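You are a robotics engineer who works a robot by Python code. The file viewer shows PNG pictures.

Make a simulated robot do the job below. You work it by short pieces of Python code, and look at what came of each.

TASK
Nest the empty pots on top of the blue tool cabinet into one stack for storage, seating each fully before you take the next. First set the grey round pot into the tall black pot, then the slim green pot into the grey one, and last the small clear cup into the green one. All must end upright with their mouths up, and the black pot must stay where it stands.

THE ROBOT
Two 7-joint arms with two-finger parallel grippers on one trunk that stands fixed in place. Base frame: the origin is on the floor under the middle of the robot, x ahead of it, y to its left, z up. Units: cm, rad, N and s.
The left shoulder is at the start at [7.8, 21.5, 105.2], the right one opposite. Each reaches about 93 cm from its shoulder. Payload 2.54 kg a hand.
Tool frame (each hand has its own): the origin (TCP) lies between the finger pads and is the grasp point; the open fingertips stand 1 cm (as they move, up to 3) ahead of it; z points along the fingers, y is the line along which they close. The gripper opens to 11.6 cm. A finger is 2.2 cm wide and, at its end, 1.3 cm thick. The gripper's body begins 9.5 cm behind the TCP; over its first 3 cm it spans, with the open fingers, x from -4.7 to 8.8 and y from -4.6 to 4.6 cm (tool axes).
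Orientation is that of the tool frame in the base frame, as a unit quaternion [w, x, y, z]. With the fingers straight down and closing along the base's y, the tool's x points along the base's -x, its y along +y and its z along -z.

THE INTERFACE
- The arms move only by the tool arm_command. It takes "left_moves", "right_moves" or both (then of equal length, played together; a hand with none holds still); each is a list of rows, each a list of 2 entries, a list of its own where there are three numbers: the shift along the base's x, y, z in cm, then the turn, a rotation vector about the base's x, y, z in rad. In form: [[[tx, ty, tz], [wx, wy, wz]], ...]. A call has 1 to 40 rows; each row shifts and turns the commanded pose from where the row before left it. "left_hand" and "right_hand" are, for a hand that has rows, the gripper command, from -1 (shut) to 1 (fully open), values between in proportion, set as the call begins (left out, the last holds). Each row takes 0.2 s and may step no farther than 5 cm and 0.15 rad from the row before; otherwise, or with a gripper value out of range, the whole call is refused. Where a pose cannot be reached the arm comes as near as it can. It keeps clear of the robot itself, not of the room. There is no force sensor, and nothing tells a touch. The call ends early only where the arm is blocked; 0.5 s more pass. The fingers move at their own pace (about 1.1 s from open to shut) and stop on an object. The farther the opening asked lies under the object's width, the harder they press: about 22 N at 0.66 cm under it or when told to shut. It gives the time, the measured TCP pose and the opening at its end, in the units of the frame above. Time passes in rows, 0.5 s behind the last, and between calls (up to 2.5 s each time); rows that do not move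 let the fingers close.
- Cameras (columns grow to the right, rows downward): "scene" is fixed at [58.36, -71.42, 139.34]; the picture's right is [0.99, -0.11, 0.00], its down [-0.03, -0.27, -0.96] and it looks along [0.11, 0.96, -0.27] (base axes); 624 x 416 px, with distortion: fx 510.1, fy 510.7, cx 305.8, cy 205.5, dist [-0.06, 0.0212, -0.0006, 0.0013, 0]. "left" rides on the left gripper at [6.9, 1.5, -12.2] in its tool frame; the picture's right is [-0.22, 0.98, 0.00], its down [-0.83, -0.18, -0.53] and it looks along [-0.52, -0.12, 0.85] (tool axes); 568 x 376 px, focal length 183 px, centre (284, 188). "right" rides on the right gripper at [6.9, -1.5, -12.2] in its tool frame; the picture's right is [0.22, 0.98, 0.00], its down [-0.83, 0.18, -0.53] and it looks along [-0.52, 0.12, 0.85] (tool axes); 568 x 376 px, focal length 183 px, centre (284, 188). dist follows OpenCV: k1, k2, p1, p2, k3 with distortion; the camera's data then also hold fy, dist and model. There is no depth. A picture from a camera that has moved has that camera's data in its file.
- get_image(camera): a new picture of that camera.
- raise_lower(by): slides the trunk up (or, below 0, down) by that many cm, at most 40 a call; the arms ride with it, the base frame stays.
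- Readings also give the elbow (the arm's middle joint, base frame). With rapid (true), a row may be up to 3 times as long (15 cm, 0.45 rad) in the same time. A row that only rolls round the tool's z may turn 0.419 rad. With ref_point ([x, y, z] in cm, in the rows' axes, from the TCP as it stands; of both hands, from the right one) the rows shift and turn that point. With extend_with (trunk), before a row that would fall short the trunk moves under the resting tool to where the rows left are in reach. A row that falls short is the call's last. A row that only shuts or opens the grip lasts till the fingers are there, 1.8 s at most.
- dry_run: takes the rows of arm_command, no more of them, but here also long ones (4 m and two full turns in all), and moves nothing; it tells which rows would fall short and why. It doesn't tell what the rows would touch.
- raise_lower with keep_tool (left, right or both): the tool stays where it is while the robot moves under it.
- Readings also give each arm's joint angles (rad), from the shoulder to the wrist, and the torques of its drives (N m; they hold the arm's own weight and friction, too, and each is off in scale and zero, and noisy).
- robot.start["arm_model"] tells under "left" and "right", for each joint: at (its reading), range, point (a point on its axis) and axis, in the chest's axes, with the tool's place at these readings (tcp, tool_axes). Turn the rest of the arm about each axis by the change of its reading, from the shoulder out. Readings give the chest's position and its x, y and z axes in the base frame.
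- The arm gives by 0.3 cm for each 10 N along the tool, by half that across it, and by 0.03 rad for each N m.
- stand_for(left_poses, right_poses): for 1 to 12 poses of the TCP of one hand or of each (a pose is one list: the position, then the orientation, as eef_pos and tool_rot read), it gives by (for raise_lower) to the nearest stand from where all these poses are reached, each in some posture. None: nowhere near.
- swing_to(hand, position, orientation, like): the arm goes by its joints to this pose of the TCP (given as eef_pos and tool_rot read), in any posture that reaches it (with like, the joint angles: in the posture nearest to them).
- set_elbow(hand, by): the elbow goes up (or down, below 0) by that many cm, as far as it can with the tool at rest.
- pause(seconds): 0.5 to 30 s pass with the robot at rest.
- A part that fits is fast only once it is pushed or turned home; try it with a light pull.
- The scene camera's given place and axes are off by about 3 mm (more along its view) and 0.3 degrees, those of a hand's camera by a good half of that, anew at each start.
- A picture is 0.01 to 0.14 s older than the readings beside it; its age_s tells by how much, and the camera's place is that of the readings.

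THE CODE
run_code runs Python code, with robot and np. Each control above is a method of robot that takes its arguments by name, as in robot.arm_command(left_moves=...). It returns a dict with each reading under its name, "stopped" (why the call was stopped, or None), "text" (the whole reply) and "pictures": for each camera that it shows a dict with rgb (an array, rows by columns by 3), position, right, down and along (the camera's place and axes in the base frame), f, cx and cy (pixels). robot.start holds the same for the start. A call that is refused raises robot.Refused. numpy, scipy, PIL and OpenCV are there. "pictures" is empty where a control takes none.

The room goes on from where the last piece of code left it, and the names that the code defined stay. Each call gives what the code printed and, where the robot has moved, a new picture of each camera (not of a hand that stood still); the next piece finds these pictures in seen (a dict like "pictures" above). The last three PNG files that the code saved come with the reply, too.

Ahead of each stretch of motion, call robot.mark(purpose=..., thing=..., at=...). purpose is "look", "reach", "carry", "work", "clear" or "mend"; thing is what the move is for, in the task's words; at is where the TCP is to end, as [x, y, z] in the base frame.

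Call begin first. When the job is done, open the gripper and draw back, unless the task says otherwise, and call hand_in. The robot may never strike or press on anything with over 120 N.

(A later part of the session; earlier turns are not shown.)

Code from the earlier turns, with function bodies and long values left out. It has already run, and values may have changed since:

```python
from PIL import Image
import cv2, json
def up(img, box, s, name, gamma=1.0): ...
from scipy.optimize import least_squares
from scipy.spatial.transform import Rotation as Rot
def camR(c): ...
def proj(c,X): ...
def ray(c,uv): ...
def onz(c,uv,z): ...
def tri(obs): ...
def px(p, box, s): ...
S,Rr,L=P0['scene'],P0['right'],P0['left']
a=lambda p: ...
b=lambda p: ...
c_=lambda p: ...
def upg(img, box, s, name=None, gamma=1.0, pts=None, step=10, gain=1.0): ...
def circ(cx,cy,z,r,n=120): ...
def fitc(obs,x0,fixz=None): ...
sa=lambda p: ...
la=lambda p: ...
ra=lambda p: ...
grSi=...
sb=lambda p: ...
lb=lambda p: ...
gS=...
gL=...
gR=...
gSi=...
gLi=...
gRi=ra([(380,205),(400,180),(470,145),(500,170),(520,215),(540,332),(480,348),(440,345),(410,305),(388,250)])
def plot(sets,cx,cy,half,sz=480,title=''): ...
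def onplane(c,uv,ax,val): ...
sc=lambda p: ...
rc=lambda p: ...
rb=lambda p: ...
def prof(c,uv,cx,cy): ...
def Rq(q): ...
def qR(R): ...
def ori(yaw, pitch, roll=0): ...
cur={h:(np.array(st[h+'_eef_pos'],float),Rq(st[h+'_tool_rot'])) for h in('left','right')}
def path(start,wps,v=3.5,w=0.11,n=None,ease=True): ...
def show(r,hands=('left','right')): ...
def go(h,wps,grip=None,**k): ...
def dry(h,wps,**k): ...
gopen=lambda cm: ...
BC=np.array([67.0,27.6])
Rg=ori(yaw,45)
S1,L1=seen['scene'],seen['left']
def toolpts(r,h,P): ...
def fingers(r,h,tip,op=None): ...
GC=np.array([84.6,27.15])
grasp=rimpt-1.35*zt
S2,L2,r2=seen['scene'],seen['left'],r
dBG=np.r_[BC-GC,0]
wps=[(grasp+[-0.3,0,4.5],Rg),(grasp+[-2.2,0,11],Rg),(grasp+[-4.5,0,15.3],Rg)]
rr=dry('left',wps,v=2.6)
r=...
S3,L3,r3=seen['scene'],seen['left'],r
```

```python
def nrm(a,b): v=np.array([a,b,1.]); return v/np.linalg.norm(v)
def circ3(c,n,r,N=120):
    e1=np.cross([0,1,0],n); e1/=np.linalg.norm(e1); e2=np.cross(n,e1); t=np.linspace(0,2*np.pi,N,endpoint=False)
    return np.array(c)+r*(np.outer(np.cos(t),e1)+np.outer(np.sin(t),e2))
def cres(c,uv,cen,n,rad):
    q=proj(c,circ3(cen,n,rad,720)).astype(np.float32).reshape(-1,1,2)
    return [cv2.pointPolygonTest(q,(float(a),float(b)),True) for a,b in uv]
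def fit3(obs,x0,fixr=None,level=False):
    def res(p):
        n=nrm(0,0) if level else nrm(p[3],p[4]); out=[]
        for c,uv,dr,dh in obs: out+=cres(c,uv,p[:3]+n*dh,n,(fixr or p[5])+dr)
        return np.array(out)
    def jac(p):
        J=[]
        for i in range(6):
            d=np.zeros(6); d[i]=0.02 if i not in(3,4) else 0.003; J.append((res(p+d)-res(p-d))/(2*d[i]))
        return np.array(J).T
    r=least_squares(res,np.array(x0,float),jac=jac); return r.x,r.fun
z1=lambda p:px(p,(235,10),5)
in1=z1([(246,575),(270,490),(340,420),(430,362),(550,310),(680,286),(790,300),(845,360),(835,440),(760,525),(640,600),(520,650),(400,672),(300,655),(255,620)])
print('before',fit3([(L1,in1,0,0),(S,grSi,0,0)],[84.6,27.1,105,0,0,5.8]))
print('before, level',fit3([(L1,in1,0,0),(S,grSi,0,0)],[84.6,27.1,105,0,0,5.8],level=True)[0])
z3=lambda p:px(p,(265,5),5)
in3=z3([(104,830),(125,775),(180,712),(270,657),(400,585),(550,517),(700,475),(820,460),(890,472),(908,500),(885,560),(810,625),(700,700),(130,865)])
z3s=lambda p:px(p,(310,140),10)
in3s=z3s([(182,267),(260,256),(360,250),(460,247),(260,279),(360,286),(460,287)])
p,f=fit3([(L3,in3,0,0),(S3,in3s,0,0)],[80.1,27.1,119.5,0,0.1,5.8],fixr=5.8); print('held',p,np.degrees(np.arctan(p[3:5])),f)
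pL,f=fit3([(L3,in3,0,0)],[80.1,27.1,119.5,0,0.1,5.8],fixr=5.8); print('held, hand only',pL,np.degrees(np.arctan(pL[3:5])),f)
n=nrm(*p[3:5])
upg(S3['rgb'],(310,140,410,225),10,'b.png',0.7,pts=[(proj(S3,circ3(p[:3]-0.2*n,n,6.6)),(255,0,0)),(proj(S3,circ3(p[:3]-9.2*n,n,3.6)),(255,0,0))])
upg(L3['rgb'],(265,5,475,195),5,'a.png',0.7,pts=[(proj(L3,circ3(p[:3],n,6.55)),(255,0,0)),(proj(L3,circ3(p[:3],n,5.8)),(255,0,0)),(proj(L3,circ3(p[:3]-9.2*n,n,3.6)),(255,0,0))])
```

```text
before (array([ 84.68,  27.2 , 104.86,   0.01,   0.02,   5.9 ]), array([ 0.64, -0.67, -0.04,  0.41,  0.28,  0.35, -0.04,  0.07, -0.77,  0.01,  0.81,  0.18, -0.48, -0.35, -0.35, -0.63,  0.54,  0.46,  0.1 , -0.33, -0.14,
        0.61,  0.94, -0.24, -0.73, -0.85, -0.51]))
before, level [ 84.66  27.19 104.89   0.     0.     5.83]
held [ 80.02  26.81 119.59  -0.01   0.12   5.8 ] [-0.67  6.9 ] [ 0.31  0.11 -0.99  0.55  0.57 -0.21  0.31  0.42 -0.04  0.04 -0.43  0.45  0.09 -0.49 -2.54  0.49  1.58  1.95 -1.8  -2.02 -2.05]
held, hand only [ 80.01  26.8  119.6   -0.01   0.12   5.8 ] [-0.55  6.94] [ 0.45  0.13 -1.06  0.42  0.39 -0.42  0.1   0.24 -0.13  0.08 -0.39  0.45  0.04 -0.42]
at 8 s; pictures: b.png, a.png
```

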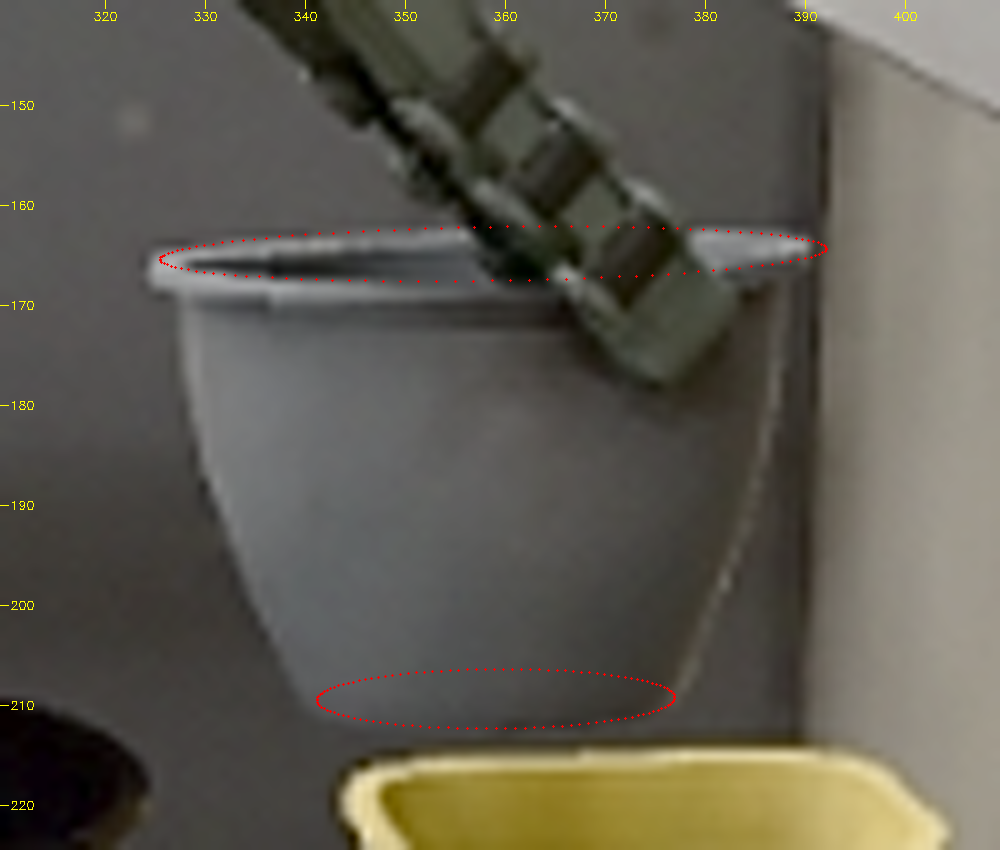

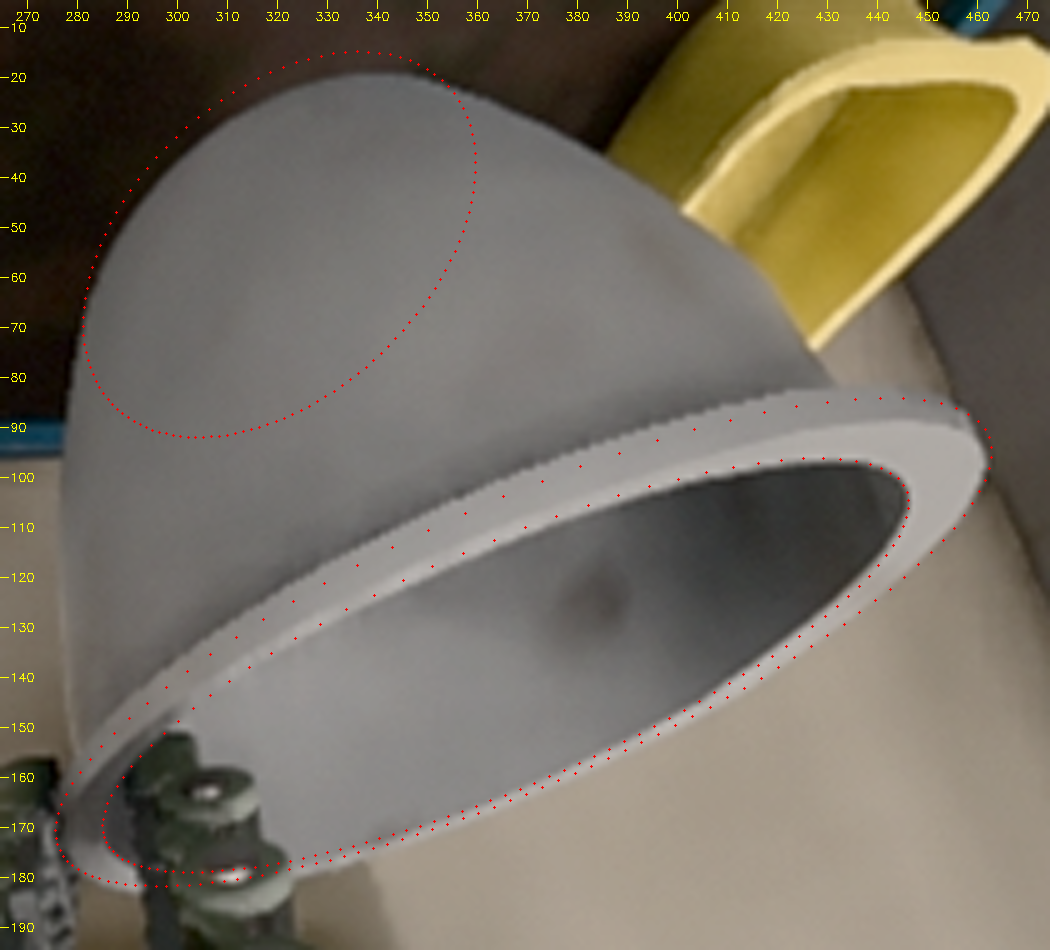

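```python
def align(n,to=(0,0,1)):
    ax=np.cross(n,to); s=np.linalg.norm(ax); return Rot.from_rotvec(ax/s*np.arcsin(s))
n=nrm(-0.012,0.115)
off=p[:3]-np.array(r3['left_eef_pos'])
A=align(n); Rp=A*Rg; offp=A.apply(off); print(offp)
BC=np.array([67.15,27.6])
tcp_for=lambda z: np.r_[BC,z]-offp+np.array([0.1,-0.05,0.1])
wps=[(tcp_for(120.3)+[3,0,0],Rp),(tcp_for(119.3)+[0.3,0,0],Rp),(tcp_for(115.8),Rp)]
print([w[0] for w in wps])
robot.mark(purpose='carry',thing='grey round pot',at=[float(x) for x in tcp_for(111)])
rr=dry('left',wps,v=2.2)
if 'every row is in reach' in rr['text']:
    r=go('left',wps,v=2.2)
```

```text
[-0.66  5.88 -0.74]
[array([ 70.91,  21.67, 121.14]), array([ 68.21,  21.67, 120.14]), array([ 67.91,  21.67, 116.64])]
10 every row is in reach
stopped None clock 10.8
left pos [67.97, 21.64, 116.68] err [ 0.06 -0.03  0.04] roterr [ 0.  0. -0.] open 1.16
   q [2.512, 0.541, -2.147, 1.525, -1.553, 1.307, -2.079] tau [14.76, -2.52, 10.35, -5.58, -0.88, -0.48, 0.01] elbow [26.69, 38.04, 129.46]
chest [4.81, -0.04, 105.34]
at 11 s; pictures: scene, left
```

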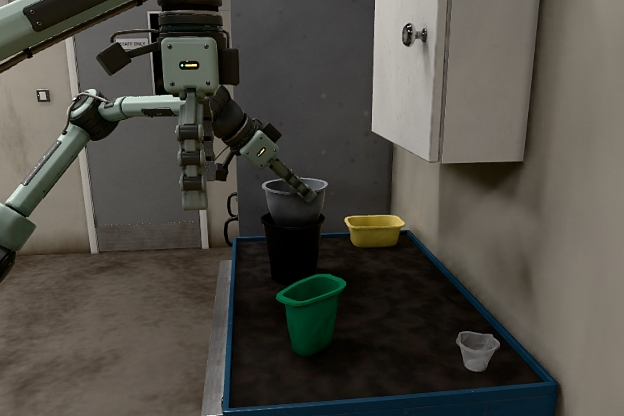

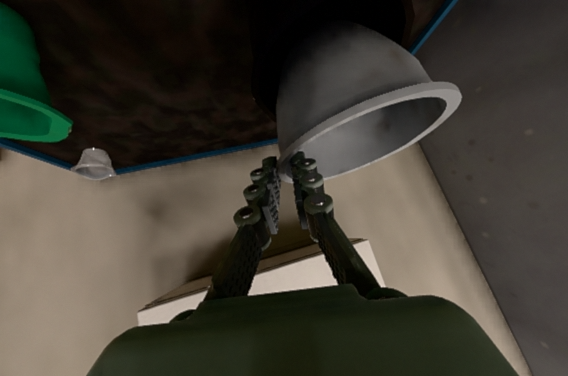

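```python
S4,L4,r4=seen['scene'],seen['left'],r
gc=np.array(r4['left_eef_pos'])+offp; print(gc)
upg(L4['rgb'],(235,0,475,195),5,'a.png',0.4,pts=[(proj(L4,circ(*BC,108.8,6.5)),(255,0,0)),(proj(L4,circ(*gc,5.8)),(0,255,0))])
upg(S4['rgb'],(250,165,340,290),8,'b.png',0.5,pts=[(proj(S4,circ(*BC,108.8,6.5))+[-1.3,1],(255,0,0)),(proj(S4,circ(*gc,6.55))+[-1.3,1],(0,255,0))])
upg(L4['rgb'],(0,0,130,195),5,'c.png',0.7)
```

```text
[ 67.31  27.52 115.94]
at 11 s; pictures: a.png, b.png, c.png
```

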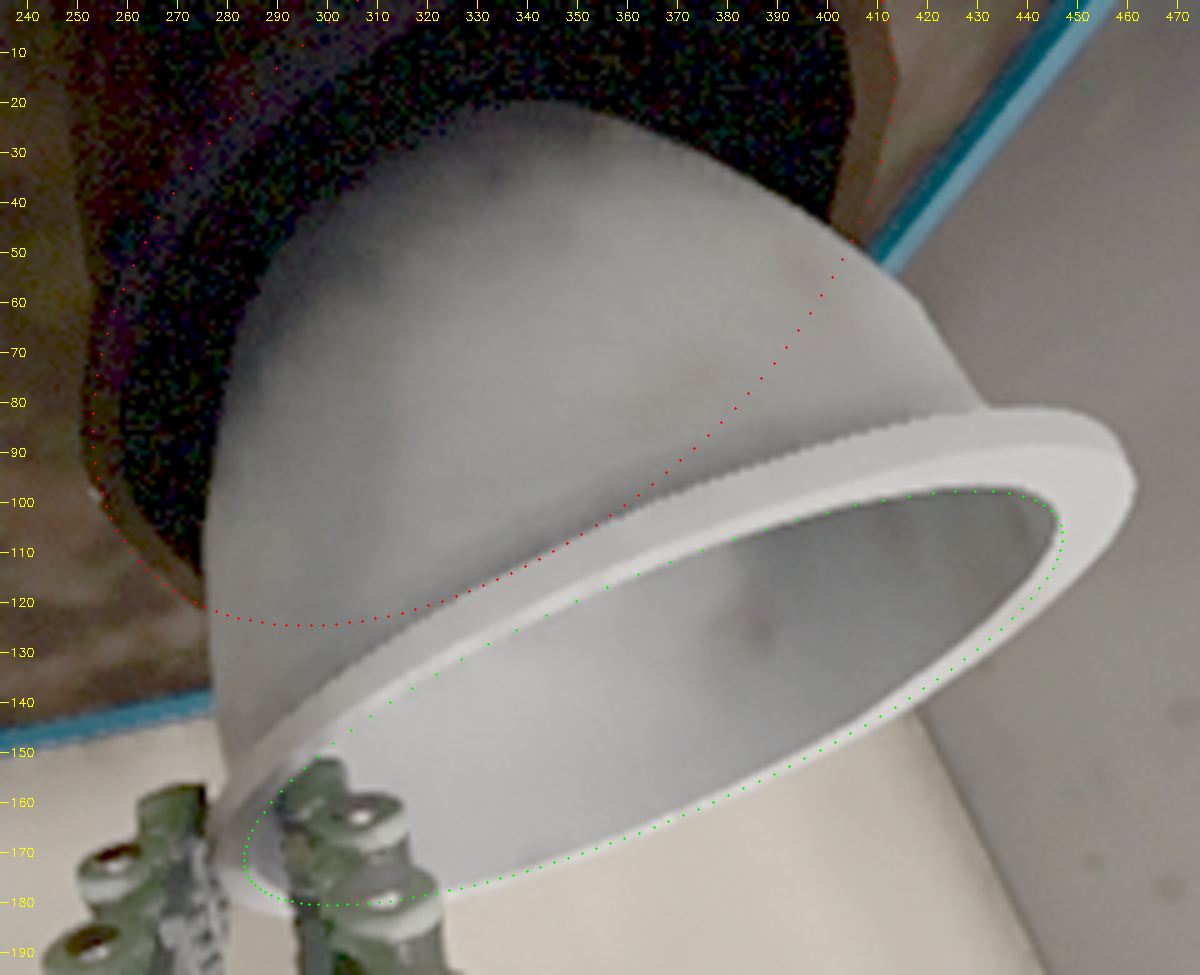

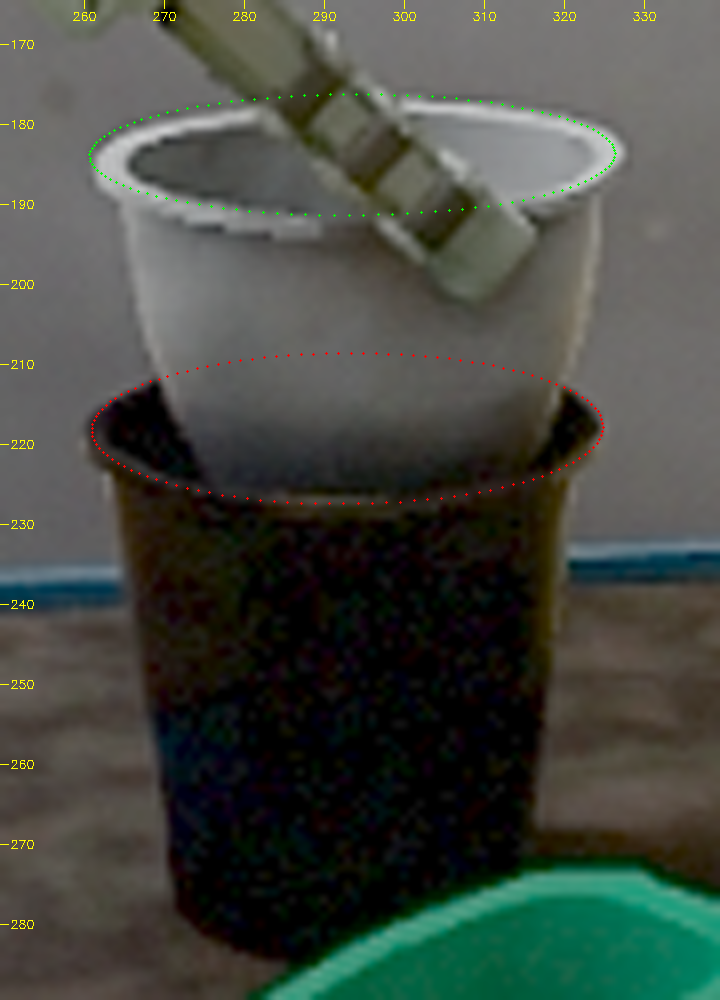

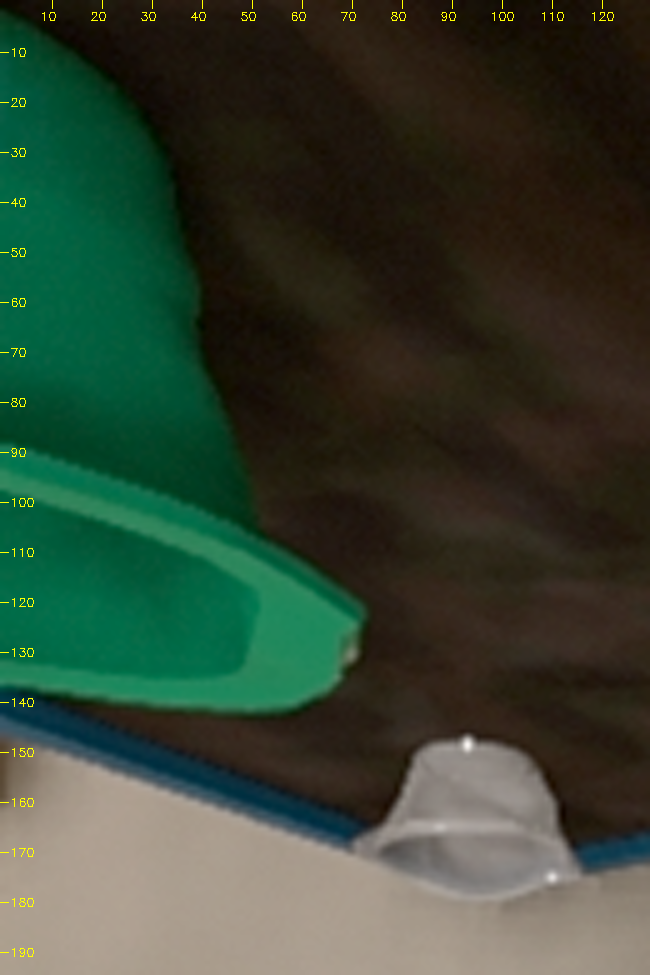

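```python
p0=cur['left'][0].copy()
r=go('left',[(p0+[-0.3,0,-1.5],Rp),(p0+[-0.3,0,-4.6],Rp)],v=1.3)
S5,L5,r5=robot.get_image(camera='scene')['pictures']['scene'],robot.get_image(camera='left')['pictures']['left'],r
gc=np.array(r5['left_eef_pos'])+offp; print(gc)
upg(L5['rgb'],(235,0,495,195),5,'a.png',0.4,pts=[(proj(L5,circ(*BC,108.8,6.5)),(255,0,0)),(proj(L5,circ(*gc,5.8)),(0,255,0))])
upg(S5['rgb'],(250,165,340,290),8,'b.png',0.5,pts=[(proj(S5,circ(*BC,108.8,6.5))+[-1.3,1],(255,0,0)),(proj(S5,circ(*gc,6.55))+[-1.3,1],(0,255,0))])
```

```text
stopped None clock 12.3
left pos [67.47, 21.63, 112.85] err [-0.14 -0.04  0.81] roterr [ 0.02 -0.01 -0.01] open 1.24
   q [2.487, 0.572, -2.171, 1.639, -1.632, 1.272, -1.984] tau [7.61, -2.7, 4.93, -2.25, 0.9, 0.02, 0.35] elbow [27.13, 38.78, 128.52]
chest [4.75, 0.04, 105.34]
[ 66.81  27.51 112.11]
at 12 s; pictures: scene, left, a.png, b.png
```

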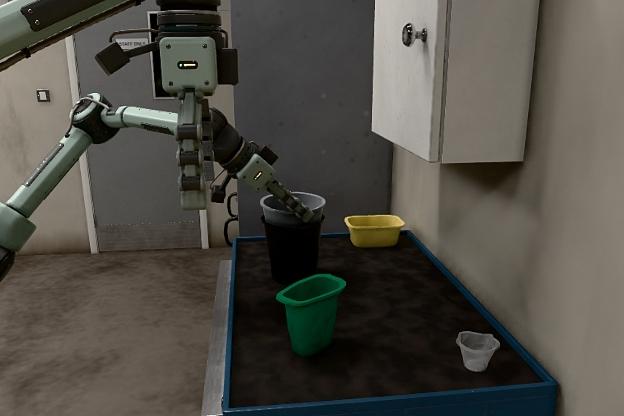

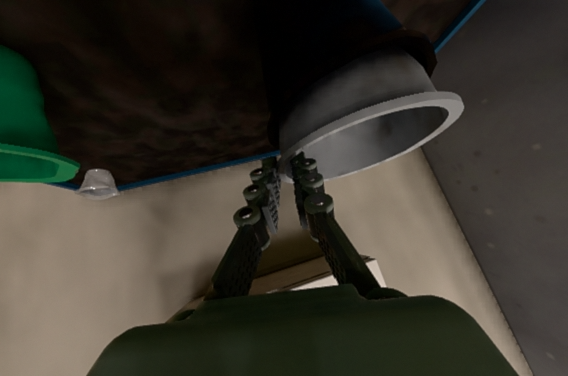

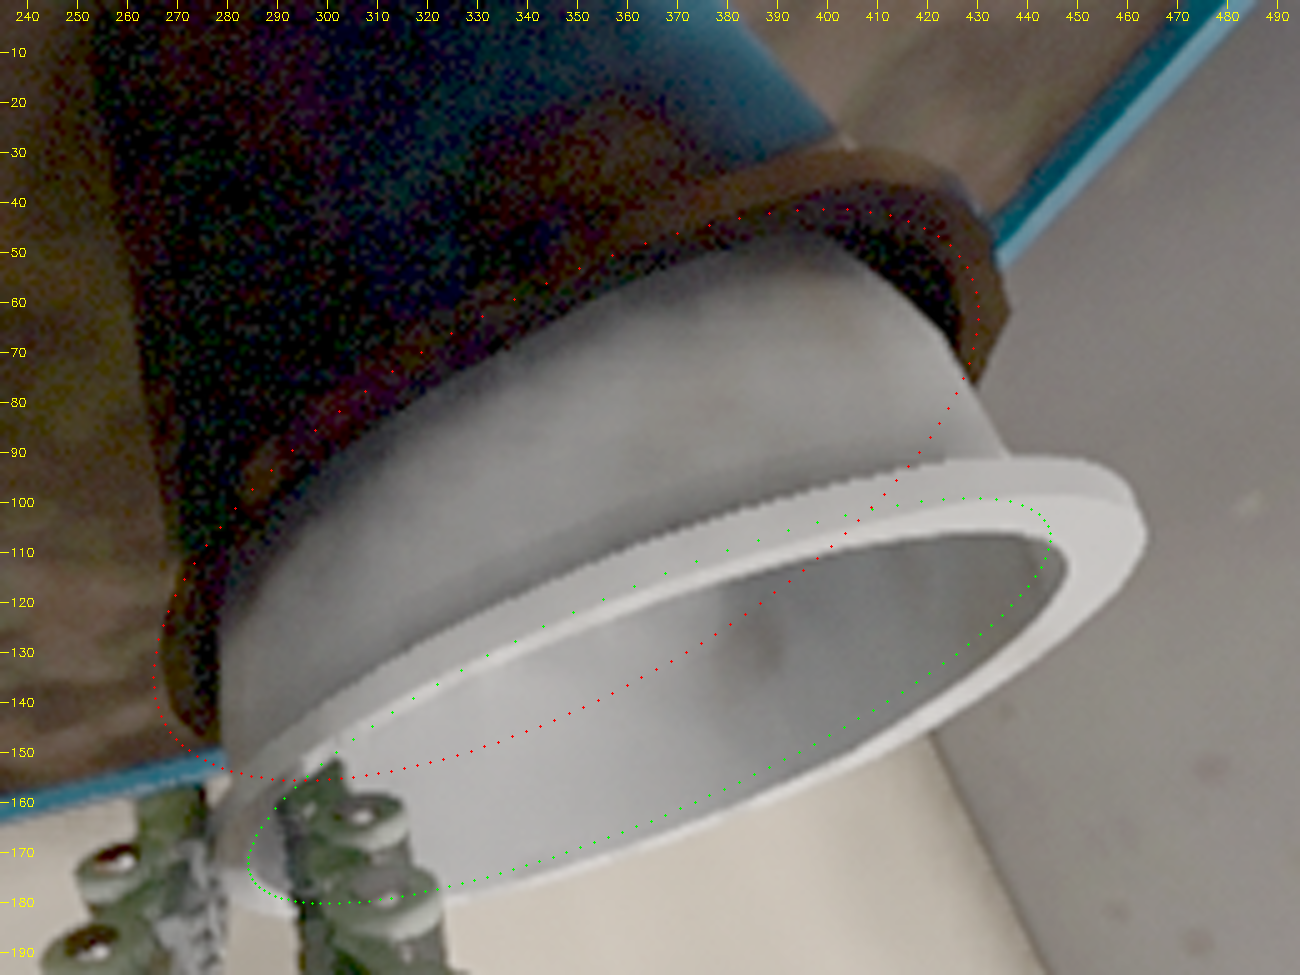

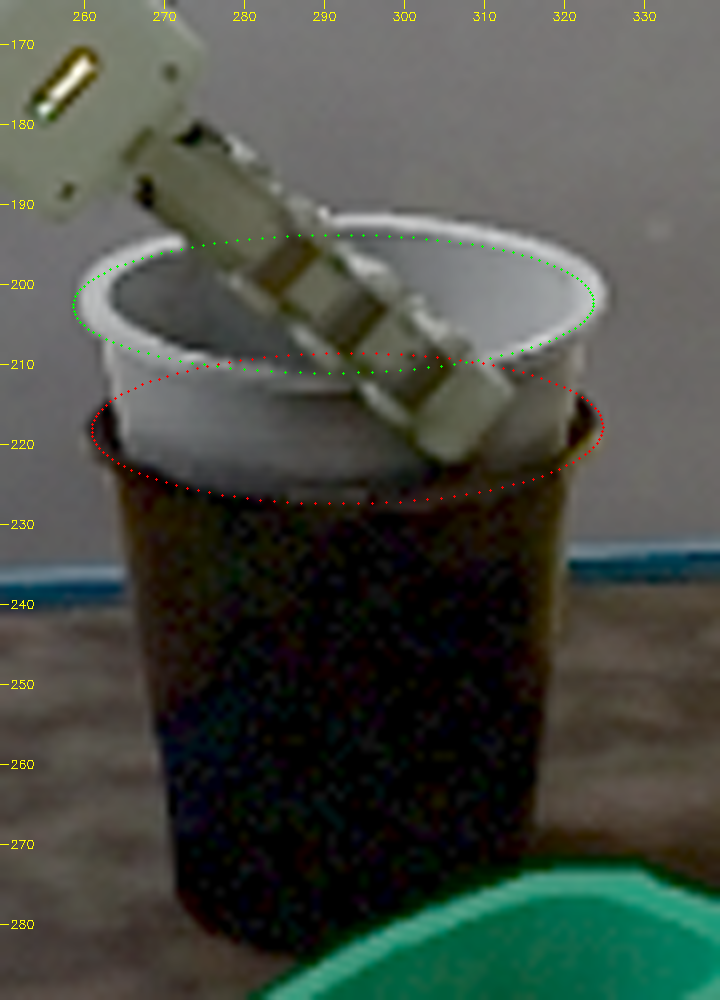

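```python
z5=lambda p:px(p,(235,0),5)
in5=z5([(247,850),(270,795),(330,735),(450,675),(600,613),(750,567),(880,540),(990,532),(1050,542),(1068,570),(1040,622),(960,688),(850,748),(700,808),(550,860),(460,884)])
z5s=lambda p:px(p,(250,165),8)
in5s=z5s([(108,300),(130,268),(180,247),(340,224),(430,227),(510,243),(565,268),(582,295),(560,325),(520,345),(150,342),(220,361),(300,368)])-[-1.3,1]
p5,f=fit3([(L5,in5,0,0),(S5,in5s,0,0)],[67,27.4,112.4,0,-0.05,5.8],fixr=5.8); print(p5,np.degrees(np.arctan(p5[3:5])),f)
p5,f=fit3([(L5,in5,0,0)],[67,27.4,112.4,0,-0.05,5.8],fixr=5.8); print(p5,np.degrees(np.arctan(p5[3:5])),f)
print(L5['right'],L5['down'],L5['position']); print(r5['left_tool_rot'])
```

```text
[ 66.92  27.61 112.19   0.03  -0.07   5.8 ] [ 1.57 -3.88] [-0.33 -0.58 -1.84 -0.03  0.52  0.84  0.79  0.22 -1.09 -0.86  0.21  0.24  0.59  1.25  0.17 -0.78 -0.02  0.68  0.79 -0.02 -0.72 -1.28 -2.   -2.   -0.12  0.51
 -0.44 -0.01  0.55]
[ 66.82  27.51 112.21   0.04  -0.07   5.8 ] [ 2.1  -3.75] [ 0.62 -0.   -1.59 -0.06  0.31  0.58  0.59  0.25 -0.63 -0.11  0.46  0.11  0.23  0.73 -0.38 -1.28]
[-0.1   0.95  0.28] [ 0.25 -0.25  0.94] [ 54.02  19.12 116.3 ]
[0.385, -0.092, 0.912, 0.109]
at 12 s; pictures: none, as the robot has not moved
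```

```python
w=Rot.from_rotvec([-0.042,-0.018,0]); piv=np.array([67.0,27.6,108.5])
pa=np.array(r5['left_eef_pos']); Ra=Rq(r5['left_tool_rot'])
tgt=piv+w.apply(pa-piv)+[0.08,-0.02,-0.17]; Rt=w*Ra
print(tgt,(Rt*Rp.inv()).as_rotvec())
r=go('left',[(tgt,Rt)],n=2)
S6,L6,r6=robot.get_image(camera='scene')['pictures']['scene'],robot.get_image(camera='left')['pictures']['left'],r
upg(L6['rgb'],(235,0,495,195),5,'a.png',0.4,pts=[(proj(L6,circ(*BC,108.8,6.5)),(255,0,0)),(proj(L6,circ(67.0,27.6,112.2,5.8)),(0,255,0))])
upg(S6['rgb'],(250,165,340,290),8,'b.png',0.5,pts=[(proj(S6,circ(*BC,108.8,6.5))+[-1.3,1],(255,0,0)),(proj(S6,circ(67.0,27.6,112.2,6.55))+[-1.3,1],(0,255,0))])
```

```text
[ 67.47  21.8  112.93] [-0.02 -0.03 -0.01]
stopped None clock 13.1
left pos [67.33, 21.58, 113.04] err [-0.14 -0.22  0.11] roterr [ 0.01 -0.   -0.01] open 1.24
   q [2.494, 0.599, -2.168, 1.662, -1.646, 1.25, -1.965] tau [12.52, -2.68, 9.75, -4.55, -0.1, -0.42, 0.24] elbow [26.79, 39.74, 128.49]
chest [4.75, -0.03, 105.23]
at 13 s; pictures: scene, a.png, b.png
```

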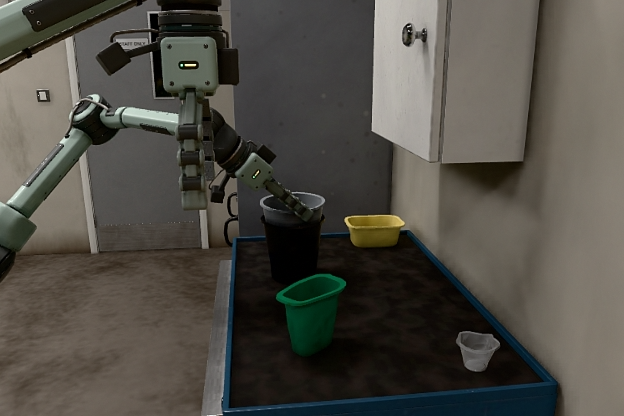

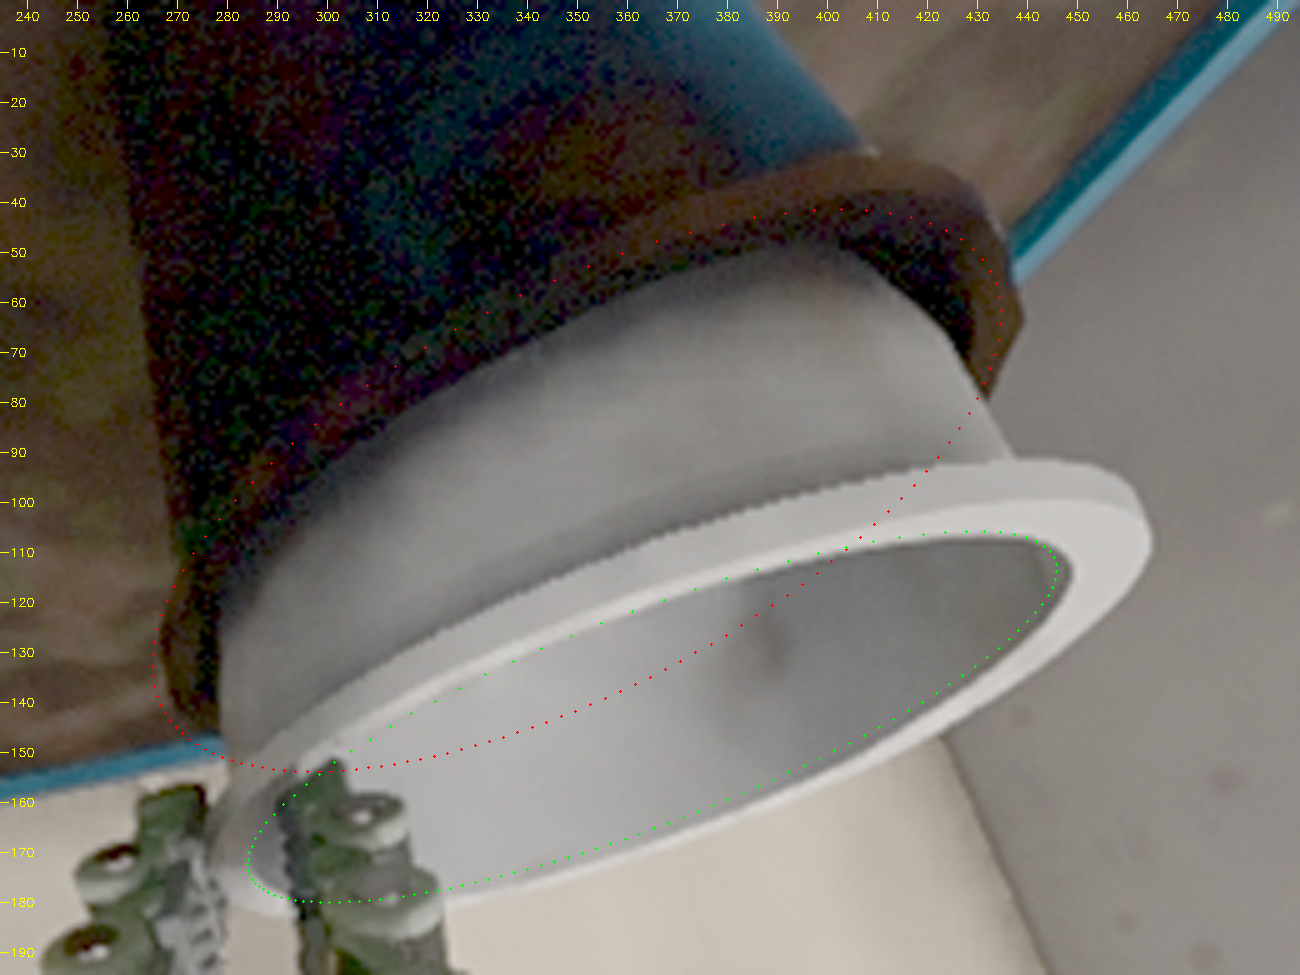

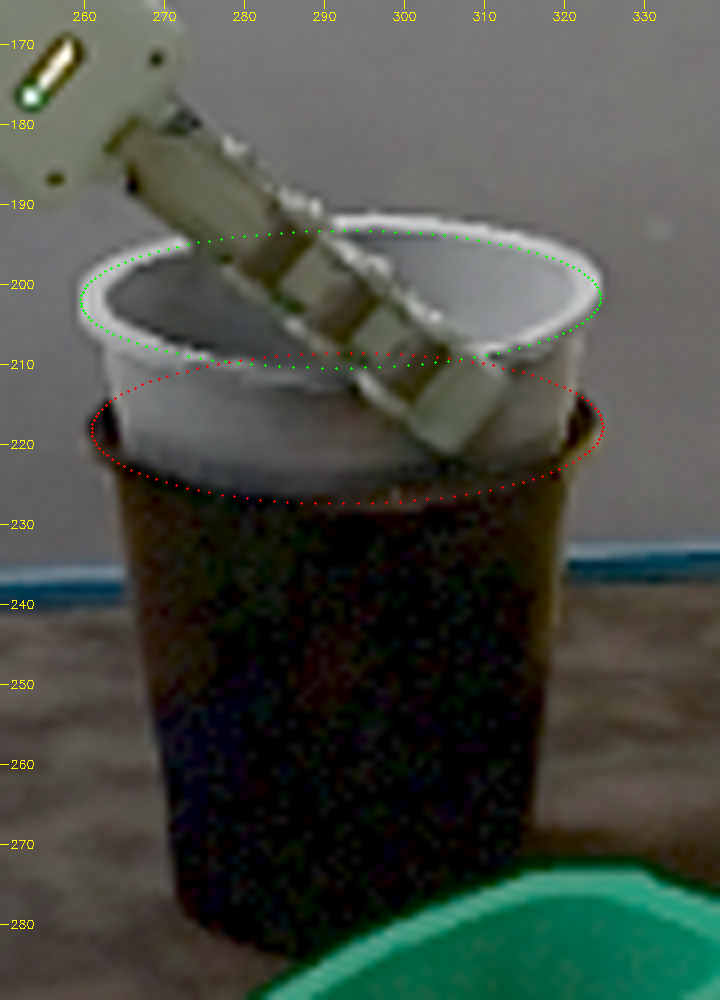

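```python
restL=np.array([47,37,122.])
robot.mark(purpose='clear',thing='grey round pot',at=[float(x) for x in restL])
r=robot.arm_command(left_moves=[[[0,0,0],[0,0,0]]],left_hand=gopen(3.6)); show(r,('left',))
p0,R0=cur['left']
wps=[(p0+[-1.5,-0.2,4.5],R0),(p0+[-7,2.5,8],ori(12,46,3)),(restL,ori(0,42))]
rr=dry('left',wps,v=3.2)
if 'every row is in reach' in rr['text']:
    r=go('left',wps,v=3.2)
```

```text
stopped None clock 13.9
left pos [67.39, 21.69, 112.84] err [-0.08 -0.11 -0.09] roterr [ 0. -0. -0.] open 3.6
   q [2.491, 0.6, -2.166, 1.658, -1.642, 1.248, -1.958] tau [13.93, -3.14, 10.9, -5.49, -0.9, -0.46, 0.01] elbow [26.92, 39.71, 128.27]
chest [4.78, -0.03, 105.24]
12 every row is in reach
stopped None clock 16.8
left pos [47.05, 36.93, 121.88] err [ 0.05 -0.07 -0.12] roterr [-0.  0.  0.] open 3.6
   q [2.693, 1.271, -1.754, 1.869, -1.403, 1.716, -2.539] tau [7.83, -12.31, 9.07, -4.06, -0.52, -0.89, 0.02] elbow [13.49, 54.52, 115.97]
chest [4.78, -0.03, 105.23]
at 17 s; pictures: scene, left
```

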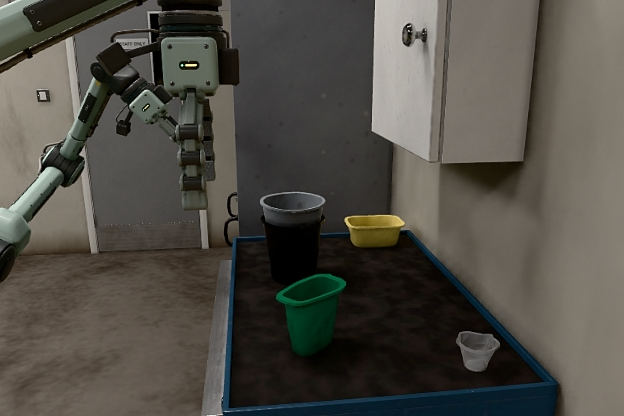

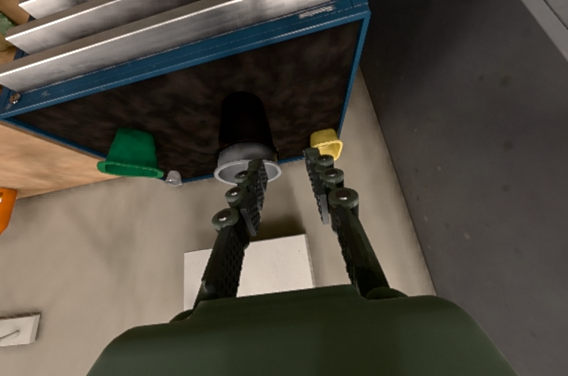

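```python
S7,L7,r7=seen['scene'],seen['left'],r
upg(S7['rgb'],(250,180,340,290),9,'a.png',0.55)
upg(L7['rgb'],(90,85,295,195),7,'b.png',0.6)
```

```text
at 17 s; pictures: a.png, b.png
```

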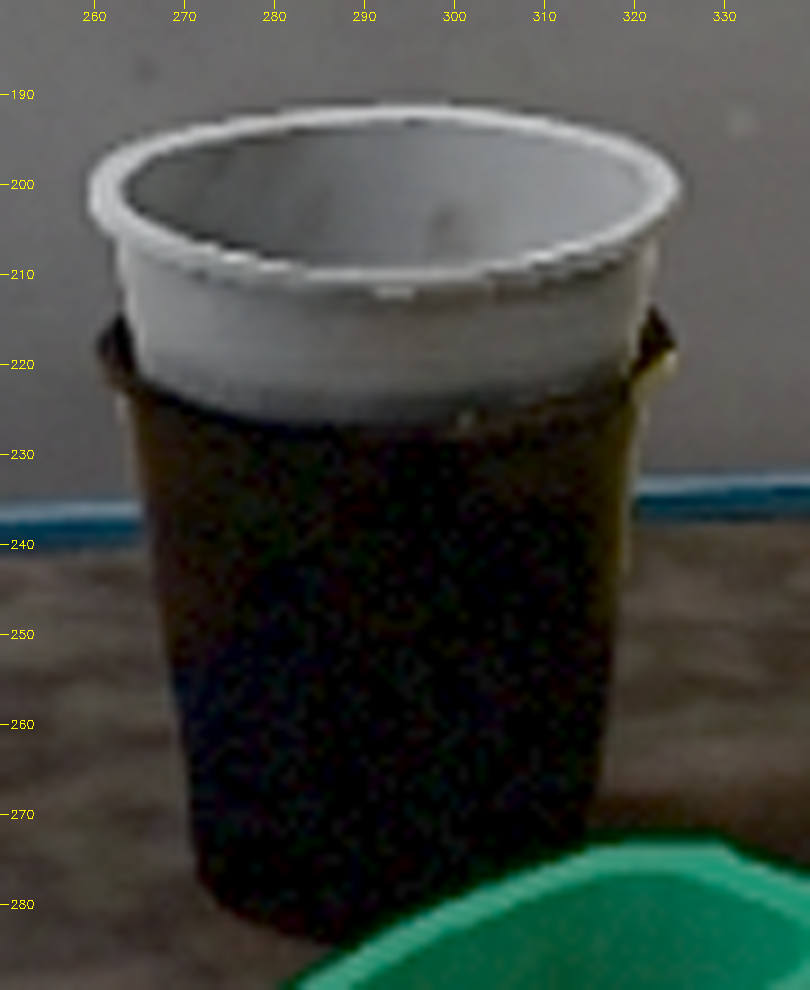

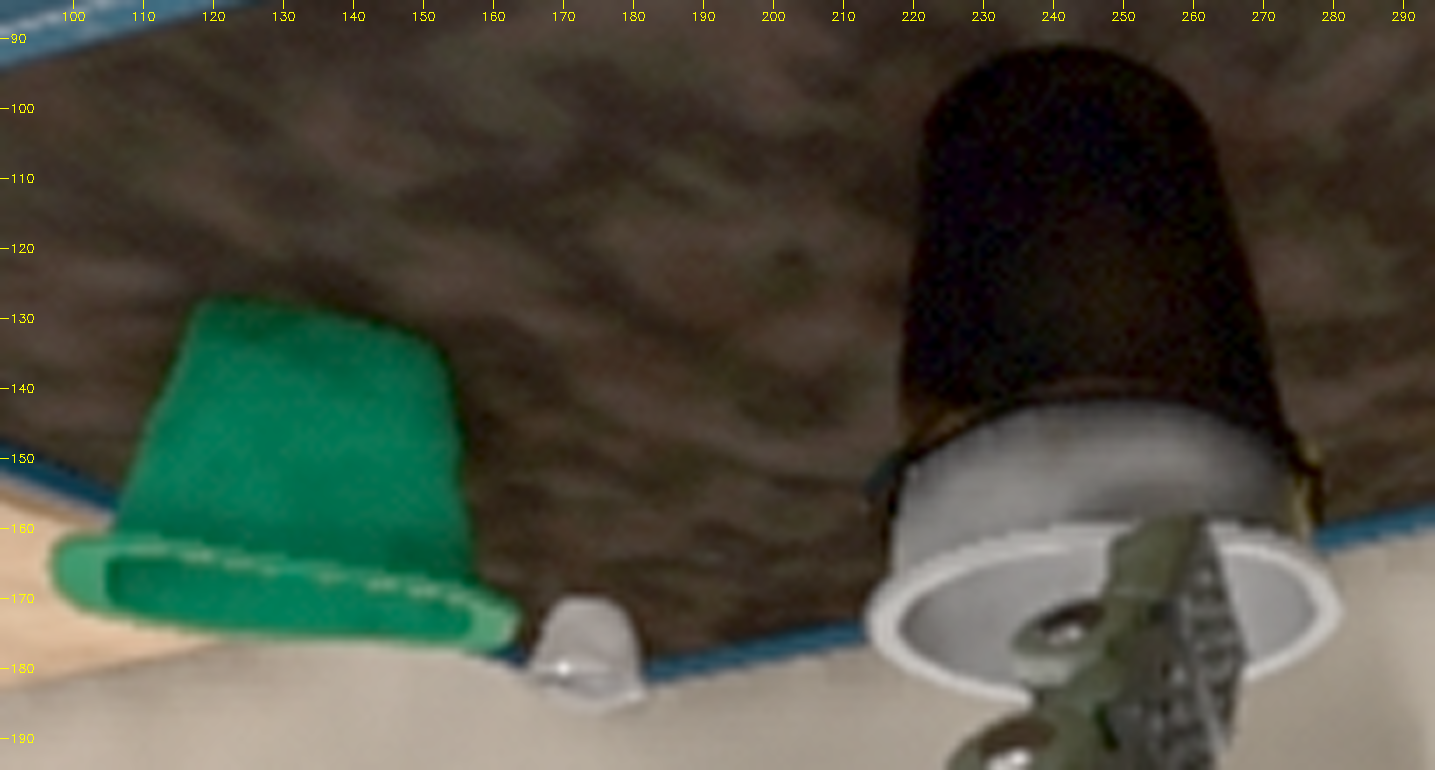

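```python
SB=np.array([-1.0,0.8])  # scene picture offset against the hand cameras
z7s=lambda p:px(p,(250,180),9); z7=lambda p:px(p,(90,85),7)
in7s=z7s([(123,192),(150,160),(220,135),(320,122),(410,120),(520,130),(600,152),(645,185),(615,222),(540,250),(400,268),(280,260),(190,240),(140,217)])-SB
in7=z7([(902,628),(930,592),(1000,562),(1090,542),(1240,548),(1295,575),(1316,605),(1295,640),(1255,662),(1015,685),(940,665)])
p7,f=fit3([(L7,in7,0,0),(S7,in7s,0,0)],[67,27.4,112.2,0,-0.05,5.8],fixr=5.8); print('grey',p7,np.degrees(np.arctan(p7[3:5])),f)
def supel(cx,cy,z,th,a,b,e,N=360,n=None):
    t=np.linspace(0,2*np.pi,N,endpoint=False)
    x=a*np.sign(np.cos(t))*np.abs(np.cos(t))**(2/e); y=b*np.sign(np.sin(t))*np.abs(np.sin(t))**(2/e)
    P=np.c_[x*np.cos(th)-y*np.sin(th),x*np.sin(th)+y*np.cos(th),np.zeros(N)]
    if n is not None and abs(n[2])<1-1e-9: P=align(n).inv().apply(P)
    return P+[cx,cy,z]
def pres(c,uv,C):
    q=proj(c,C).astype(np.float32).reshape(-1,1,2)
    return [cv2.pointPolygonTest(q,(float(a),float(b)),True) for a,b in uv]
def lsq(res,x0,steps):
    def jac(p):
        return np.array([(res(p+np.eye(len(p))[i]*s)-res(p-np.eye(len(p))[i]*s))/(2*s) for i,s in enumerate(steps)]).T
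    r=least_squares(res,np.array(x0,float),jac=jac); return r.x,r.fun
gi7=z7([(106,580),(125,560),(200,563),(300,580),(400,597),(465,610),(470,630),(430,638),(300,628),(180,612),(115,602)])
z4=lambda p:px(p,(0,0),5)
gi4=z4([(10,497),(100,525),(200,562),(255,590),(258,620),(245,665),(200,678),(100,675),(10,662)])
go4=z4([(10,470),(120,500),(250,550),(362,622),(345,675),(280,712),(150,707),(10,690)])
obs_i=[(S,gSi-SB),(L,gLi),(Rr,gRi[[0,1,2,3,5,6,7,8,9]]),(L7,gi7),(L4,gi4)]
obs_o=[(S,gS-SB),(L,gL),(Rr,gR),(L4,go4)]
def resg(p):
    out=[]
    for c,uv in obs_i: out+=pres(c,uv,supel(p[0],p[1],p[2],p[3],p[4],p[5],p[6]))
    for c,uv in obs_o: out+=pres(c,uv,supel(p[0],p[1],p[2]-0.12,p[3],p[7],p[8],p[9]))
    return np.array(out)
pg,f=lsq(resg,[67.3,0,105.9,0.73,5.2,2.8,3.5,6.6,3.7,3.5],[.02,.02,.02,.005,.02,.02,.05,.02,.02,.05])
print('green',pg,np.degrees(pg[3]),np.sqrt(np.mean(f**2)))
```

```text
grey [ 66.94  27.65 112.33   0.01  -0.02   5.8 ] [ 0.39 -1.11] [-0.18  0.34  0.36 -0.27 -0.58  0.23  0.43  0.29  0.18  0.32  0.29 -0.12 -0.07 -0.12 -0.03 -0.07 -0.16 -0.17 -0.52  0.34  0.1  -0.28 -0.06  0.11  0.05]
green [ 67.47  -0.05 105.98   0.65   4.84   2.5    3.86   6.09   3.27   3.33] 37.24944477648442 1.002748205774894
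at 17 s; pictures: none, as the robot has not moved
```

```python
GM=p7[:3].copy()
yg=37.2; RG=ori(yg,55); ztg=RG.as_matrix()[:,2]; ug=np.array([np.cos(np.radians(yg)),np.sin(np.radians(yg)),0])
gcen=np.array([pg[0],pg[1],105.8])
graspG=gcen-1.0*ztg; preG=graspG-4*ug+[0,0,5.5]
dG=np.r_[GM[:2]-gcen[:2],0]
print(graspG,preG)
rr=dry('right',[(preG,RG),(graspG,RG),(graspG+[0,1,6],RG),(graspG+0.6*dG+[0,0,18.3],RG),(graspG+dG+[0,0,18.3],RG),(graspG+dG+[0,0,7],RG)],v=4.5,w=0.14,ease=False)
if 'every row is in reach' in rr['text']:
    robot.mark(purpose='reach',thing='slim green pot',at=[float(x) for x in graspG])
    r=go('right',[(preG,RG)],grip=gopen(9.0),v=3.5,w=0.12)
```

```text
[ 66.82  -0.54 106.37] [ 63.63  -2.96 111.87]
21 every row is in reach
stopped None clock 19.7
right pos [63.81, -2.95, 111.84] err [ 0.18  0.01 -0.03] roterr [-0. -0.  0.] open 9.01
   q [2.429, 0.651, -2.093, 1.81, -1.372, 0.611, -2.59] tau [15.57, -1.97, 8.67, -4.35, -0.56, -1.09, -0.02] elbow [27.32, -41.25, 126.6]
chest [4.77, -0.04, 105.25]
at 20 s; pictures: scene, right
```

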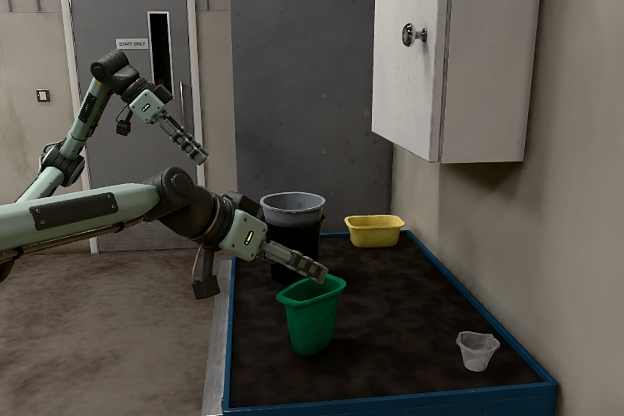

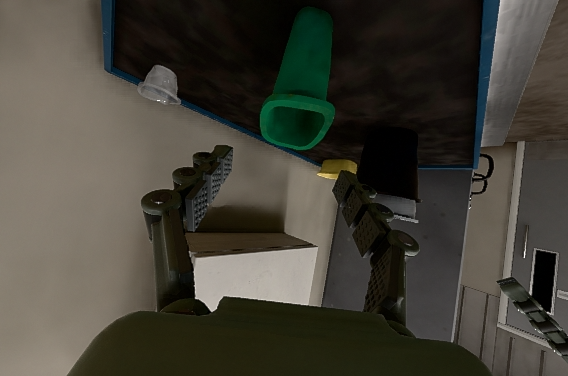

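```python
S8,R8,r8=seen['scene'],seen['right'],r
upg(R8['rgb'],(205,0,375,210),5,'a.png',0.6,pts=[(proj(R8,supel(*pg[:7],N=200)),(255,0,0)),(proj(R8,supel(pg[0],pg[1],pg[2]-.12,pg[3],*pg[7:],N=200)),(255,255,0)),(proj(R8,fingers(r8,'right',2.0)),(0,255,255))])
upg(R8['rgb'],(125,55,195,115),14,'b.png',0.8)
```

```text
at 20 s; pictures: a.png, b.png
```

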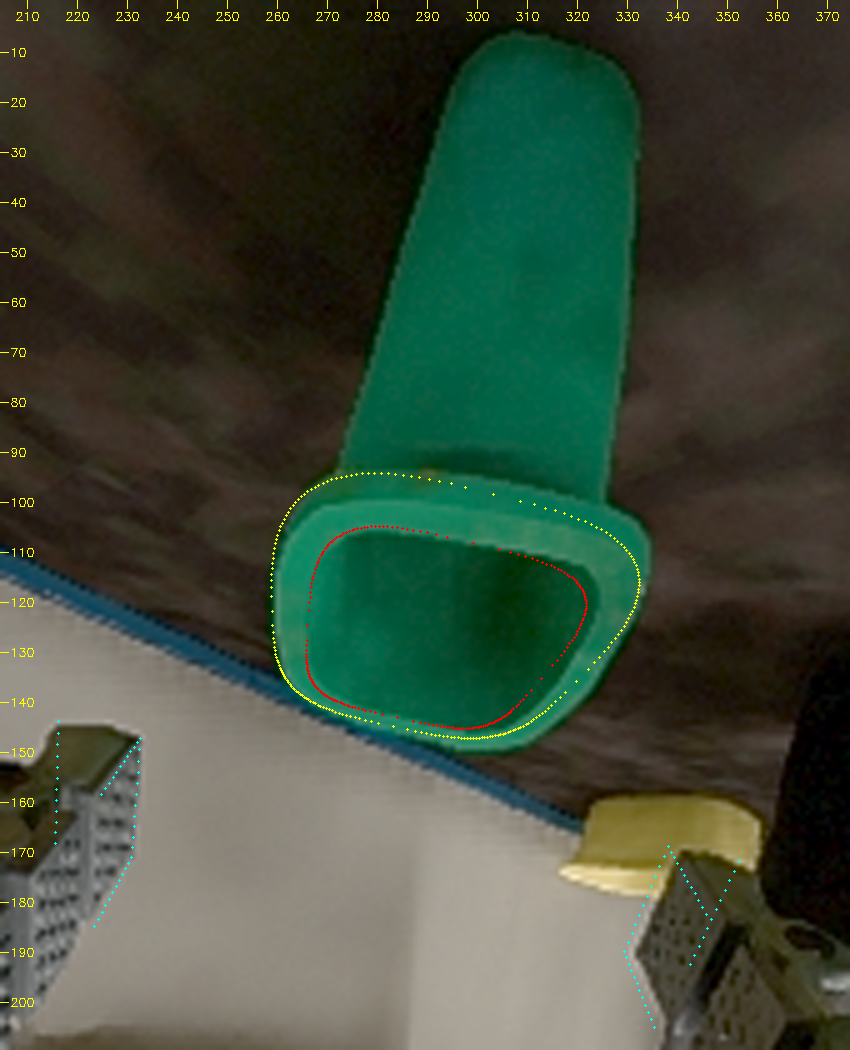

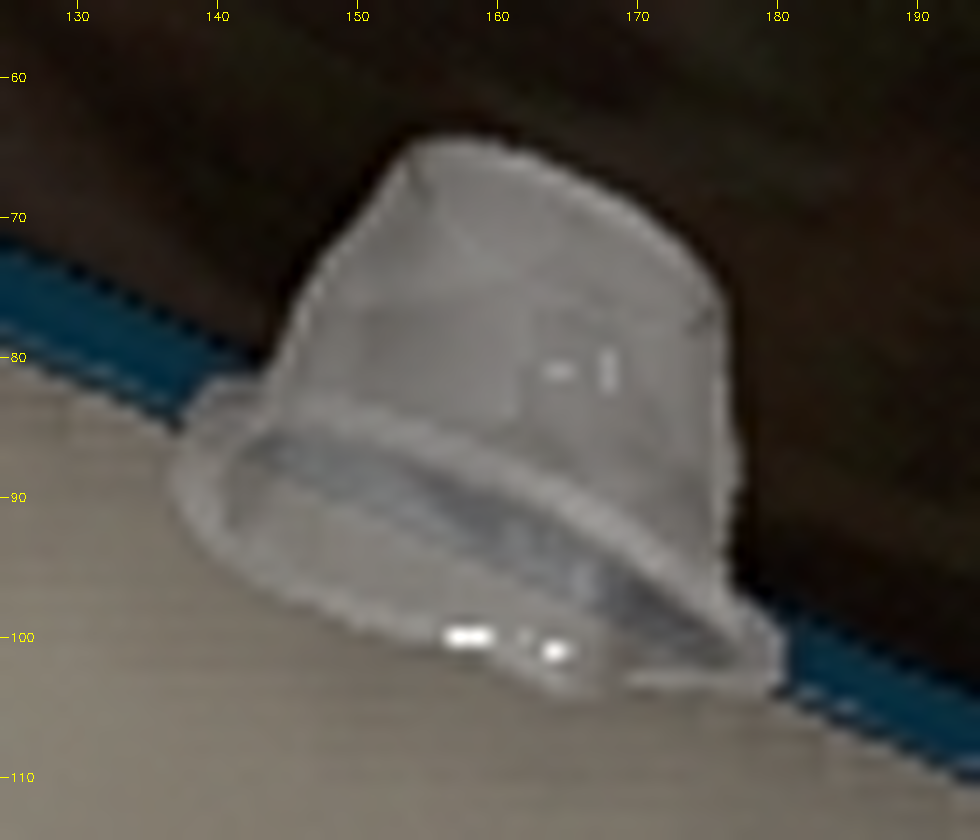

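```python
z8=lambda p:px(p,(205,0),5)
gi8=z8([(309,620),(315,560),(350,533),(430,535),(520,550),(580,568),(599,600),(580,655),(530,715),(480,737),(400,730),(330,712),(310,680)])
go8=z8([(274,620),(280,540),(275,680),(300,715),(380,738),(480,752),(540,738),(600,680),(640,600),(651,550)])
obs_i+= [(R8,gi8),(R8,gi8)]; obs_o+=[(R8,go8),(R8,go8)]
pg,f=lsq(resg,pg,[.02,.02,.02,.005,.02,.02,.05,.02,.02,.05])
print('green',pg,np.degrees(pg[3]),np.sqrt(np.mean(f**2)))
yg=float(np.degrees(pg[3])); RG=ori(yg,55); ztg=RG.as_matrix()[:,2]; ug=np.array([np.cos(np.radians(yg)),np.sin(np.radians(yg)),0])
gcen=np.array([pg[0],pg[1],pg[2]-0.2]); graspG=gcen-0.95*ztg+[-0.1,0,0]
print(graspG)
if abs(yg-37.2)<5:
    robot.mark(purpose='reach',thing='slim green pot',at=[float(x) for x in graspG])
    r=go('right',[(graspG,RG)],v=2.0)
    R9=robot.get_image(camera='right')['pictures']['right']; r9=r
    Image.fromarray(R9['rgb']).save('a.png')
    r=robot.arm_command(right_moves=[[[0,0,0],[0,0,0]]],right_hand=gopen(5.6)); show(r,('right',))
```

```text
green [ 67.31  -0.04 106.09   0.66   4.95   2.61   3.86   6.15   3.29   3.8 ] 37.6815808809051 1.243419884240428
[ 66.6   -0.51 106.44]
stopped None clock 21.2
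right pos [66.81, -0.66, 106.35] err [ 0.21 -0.15 -0.09] roterr [-0. -0. -0.] open 9.01
   q [2.335, 0.555, -2.157, 1.759, -1.494, 0.485, -2.494] tau [16.36, -1.02, 9.07, -4.24, -0.55, -0.99, -0.01] elbow [30.79, -38.29, 125.53]
chest [4.79, -0.02, 105.21]
stopped None clock 22.1
right pos [66.8, -0.66, 106.39] err [ 0.2  -0.15 -0.05] roterr [-0.01 -0.   -0.  ] open 6.29
   q [2.335, 0.555, -2.155, 1.759, -1.494, 0.485, -2.494] tau [16.5, -1.17, 8.44, -4.25, -0.38, -0.75, -0.01] elbow [30.81, -38.51, 125.46]
chest [4.77, -0.03, 105.21]
at 22 s; pictures: scene, right, a.png
```

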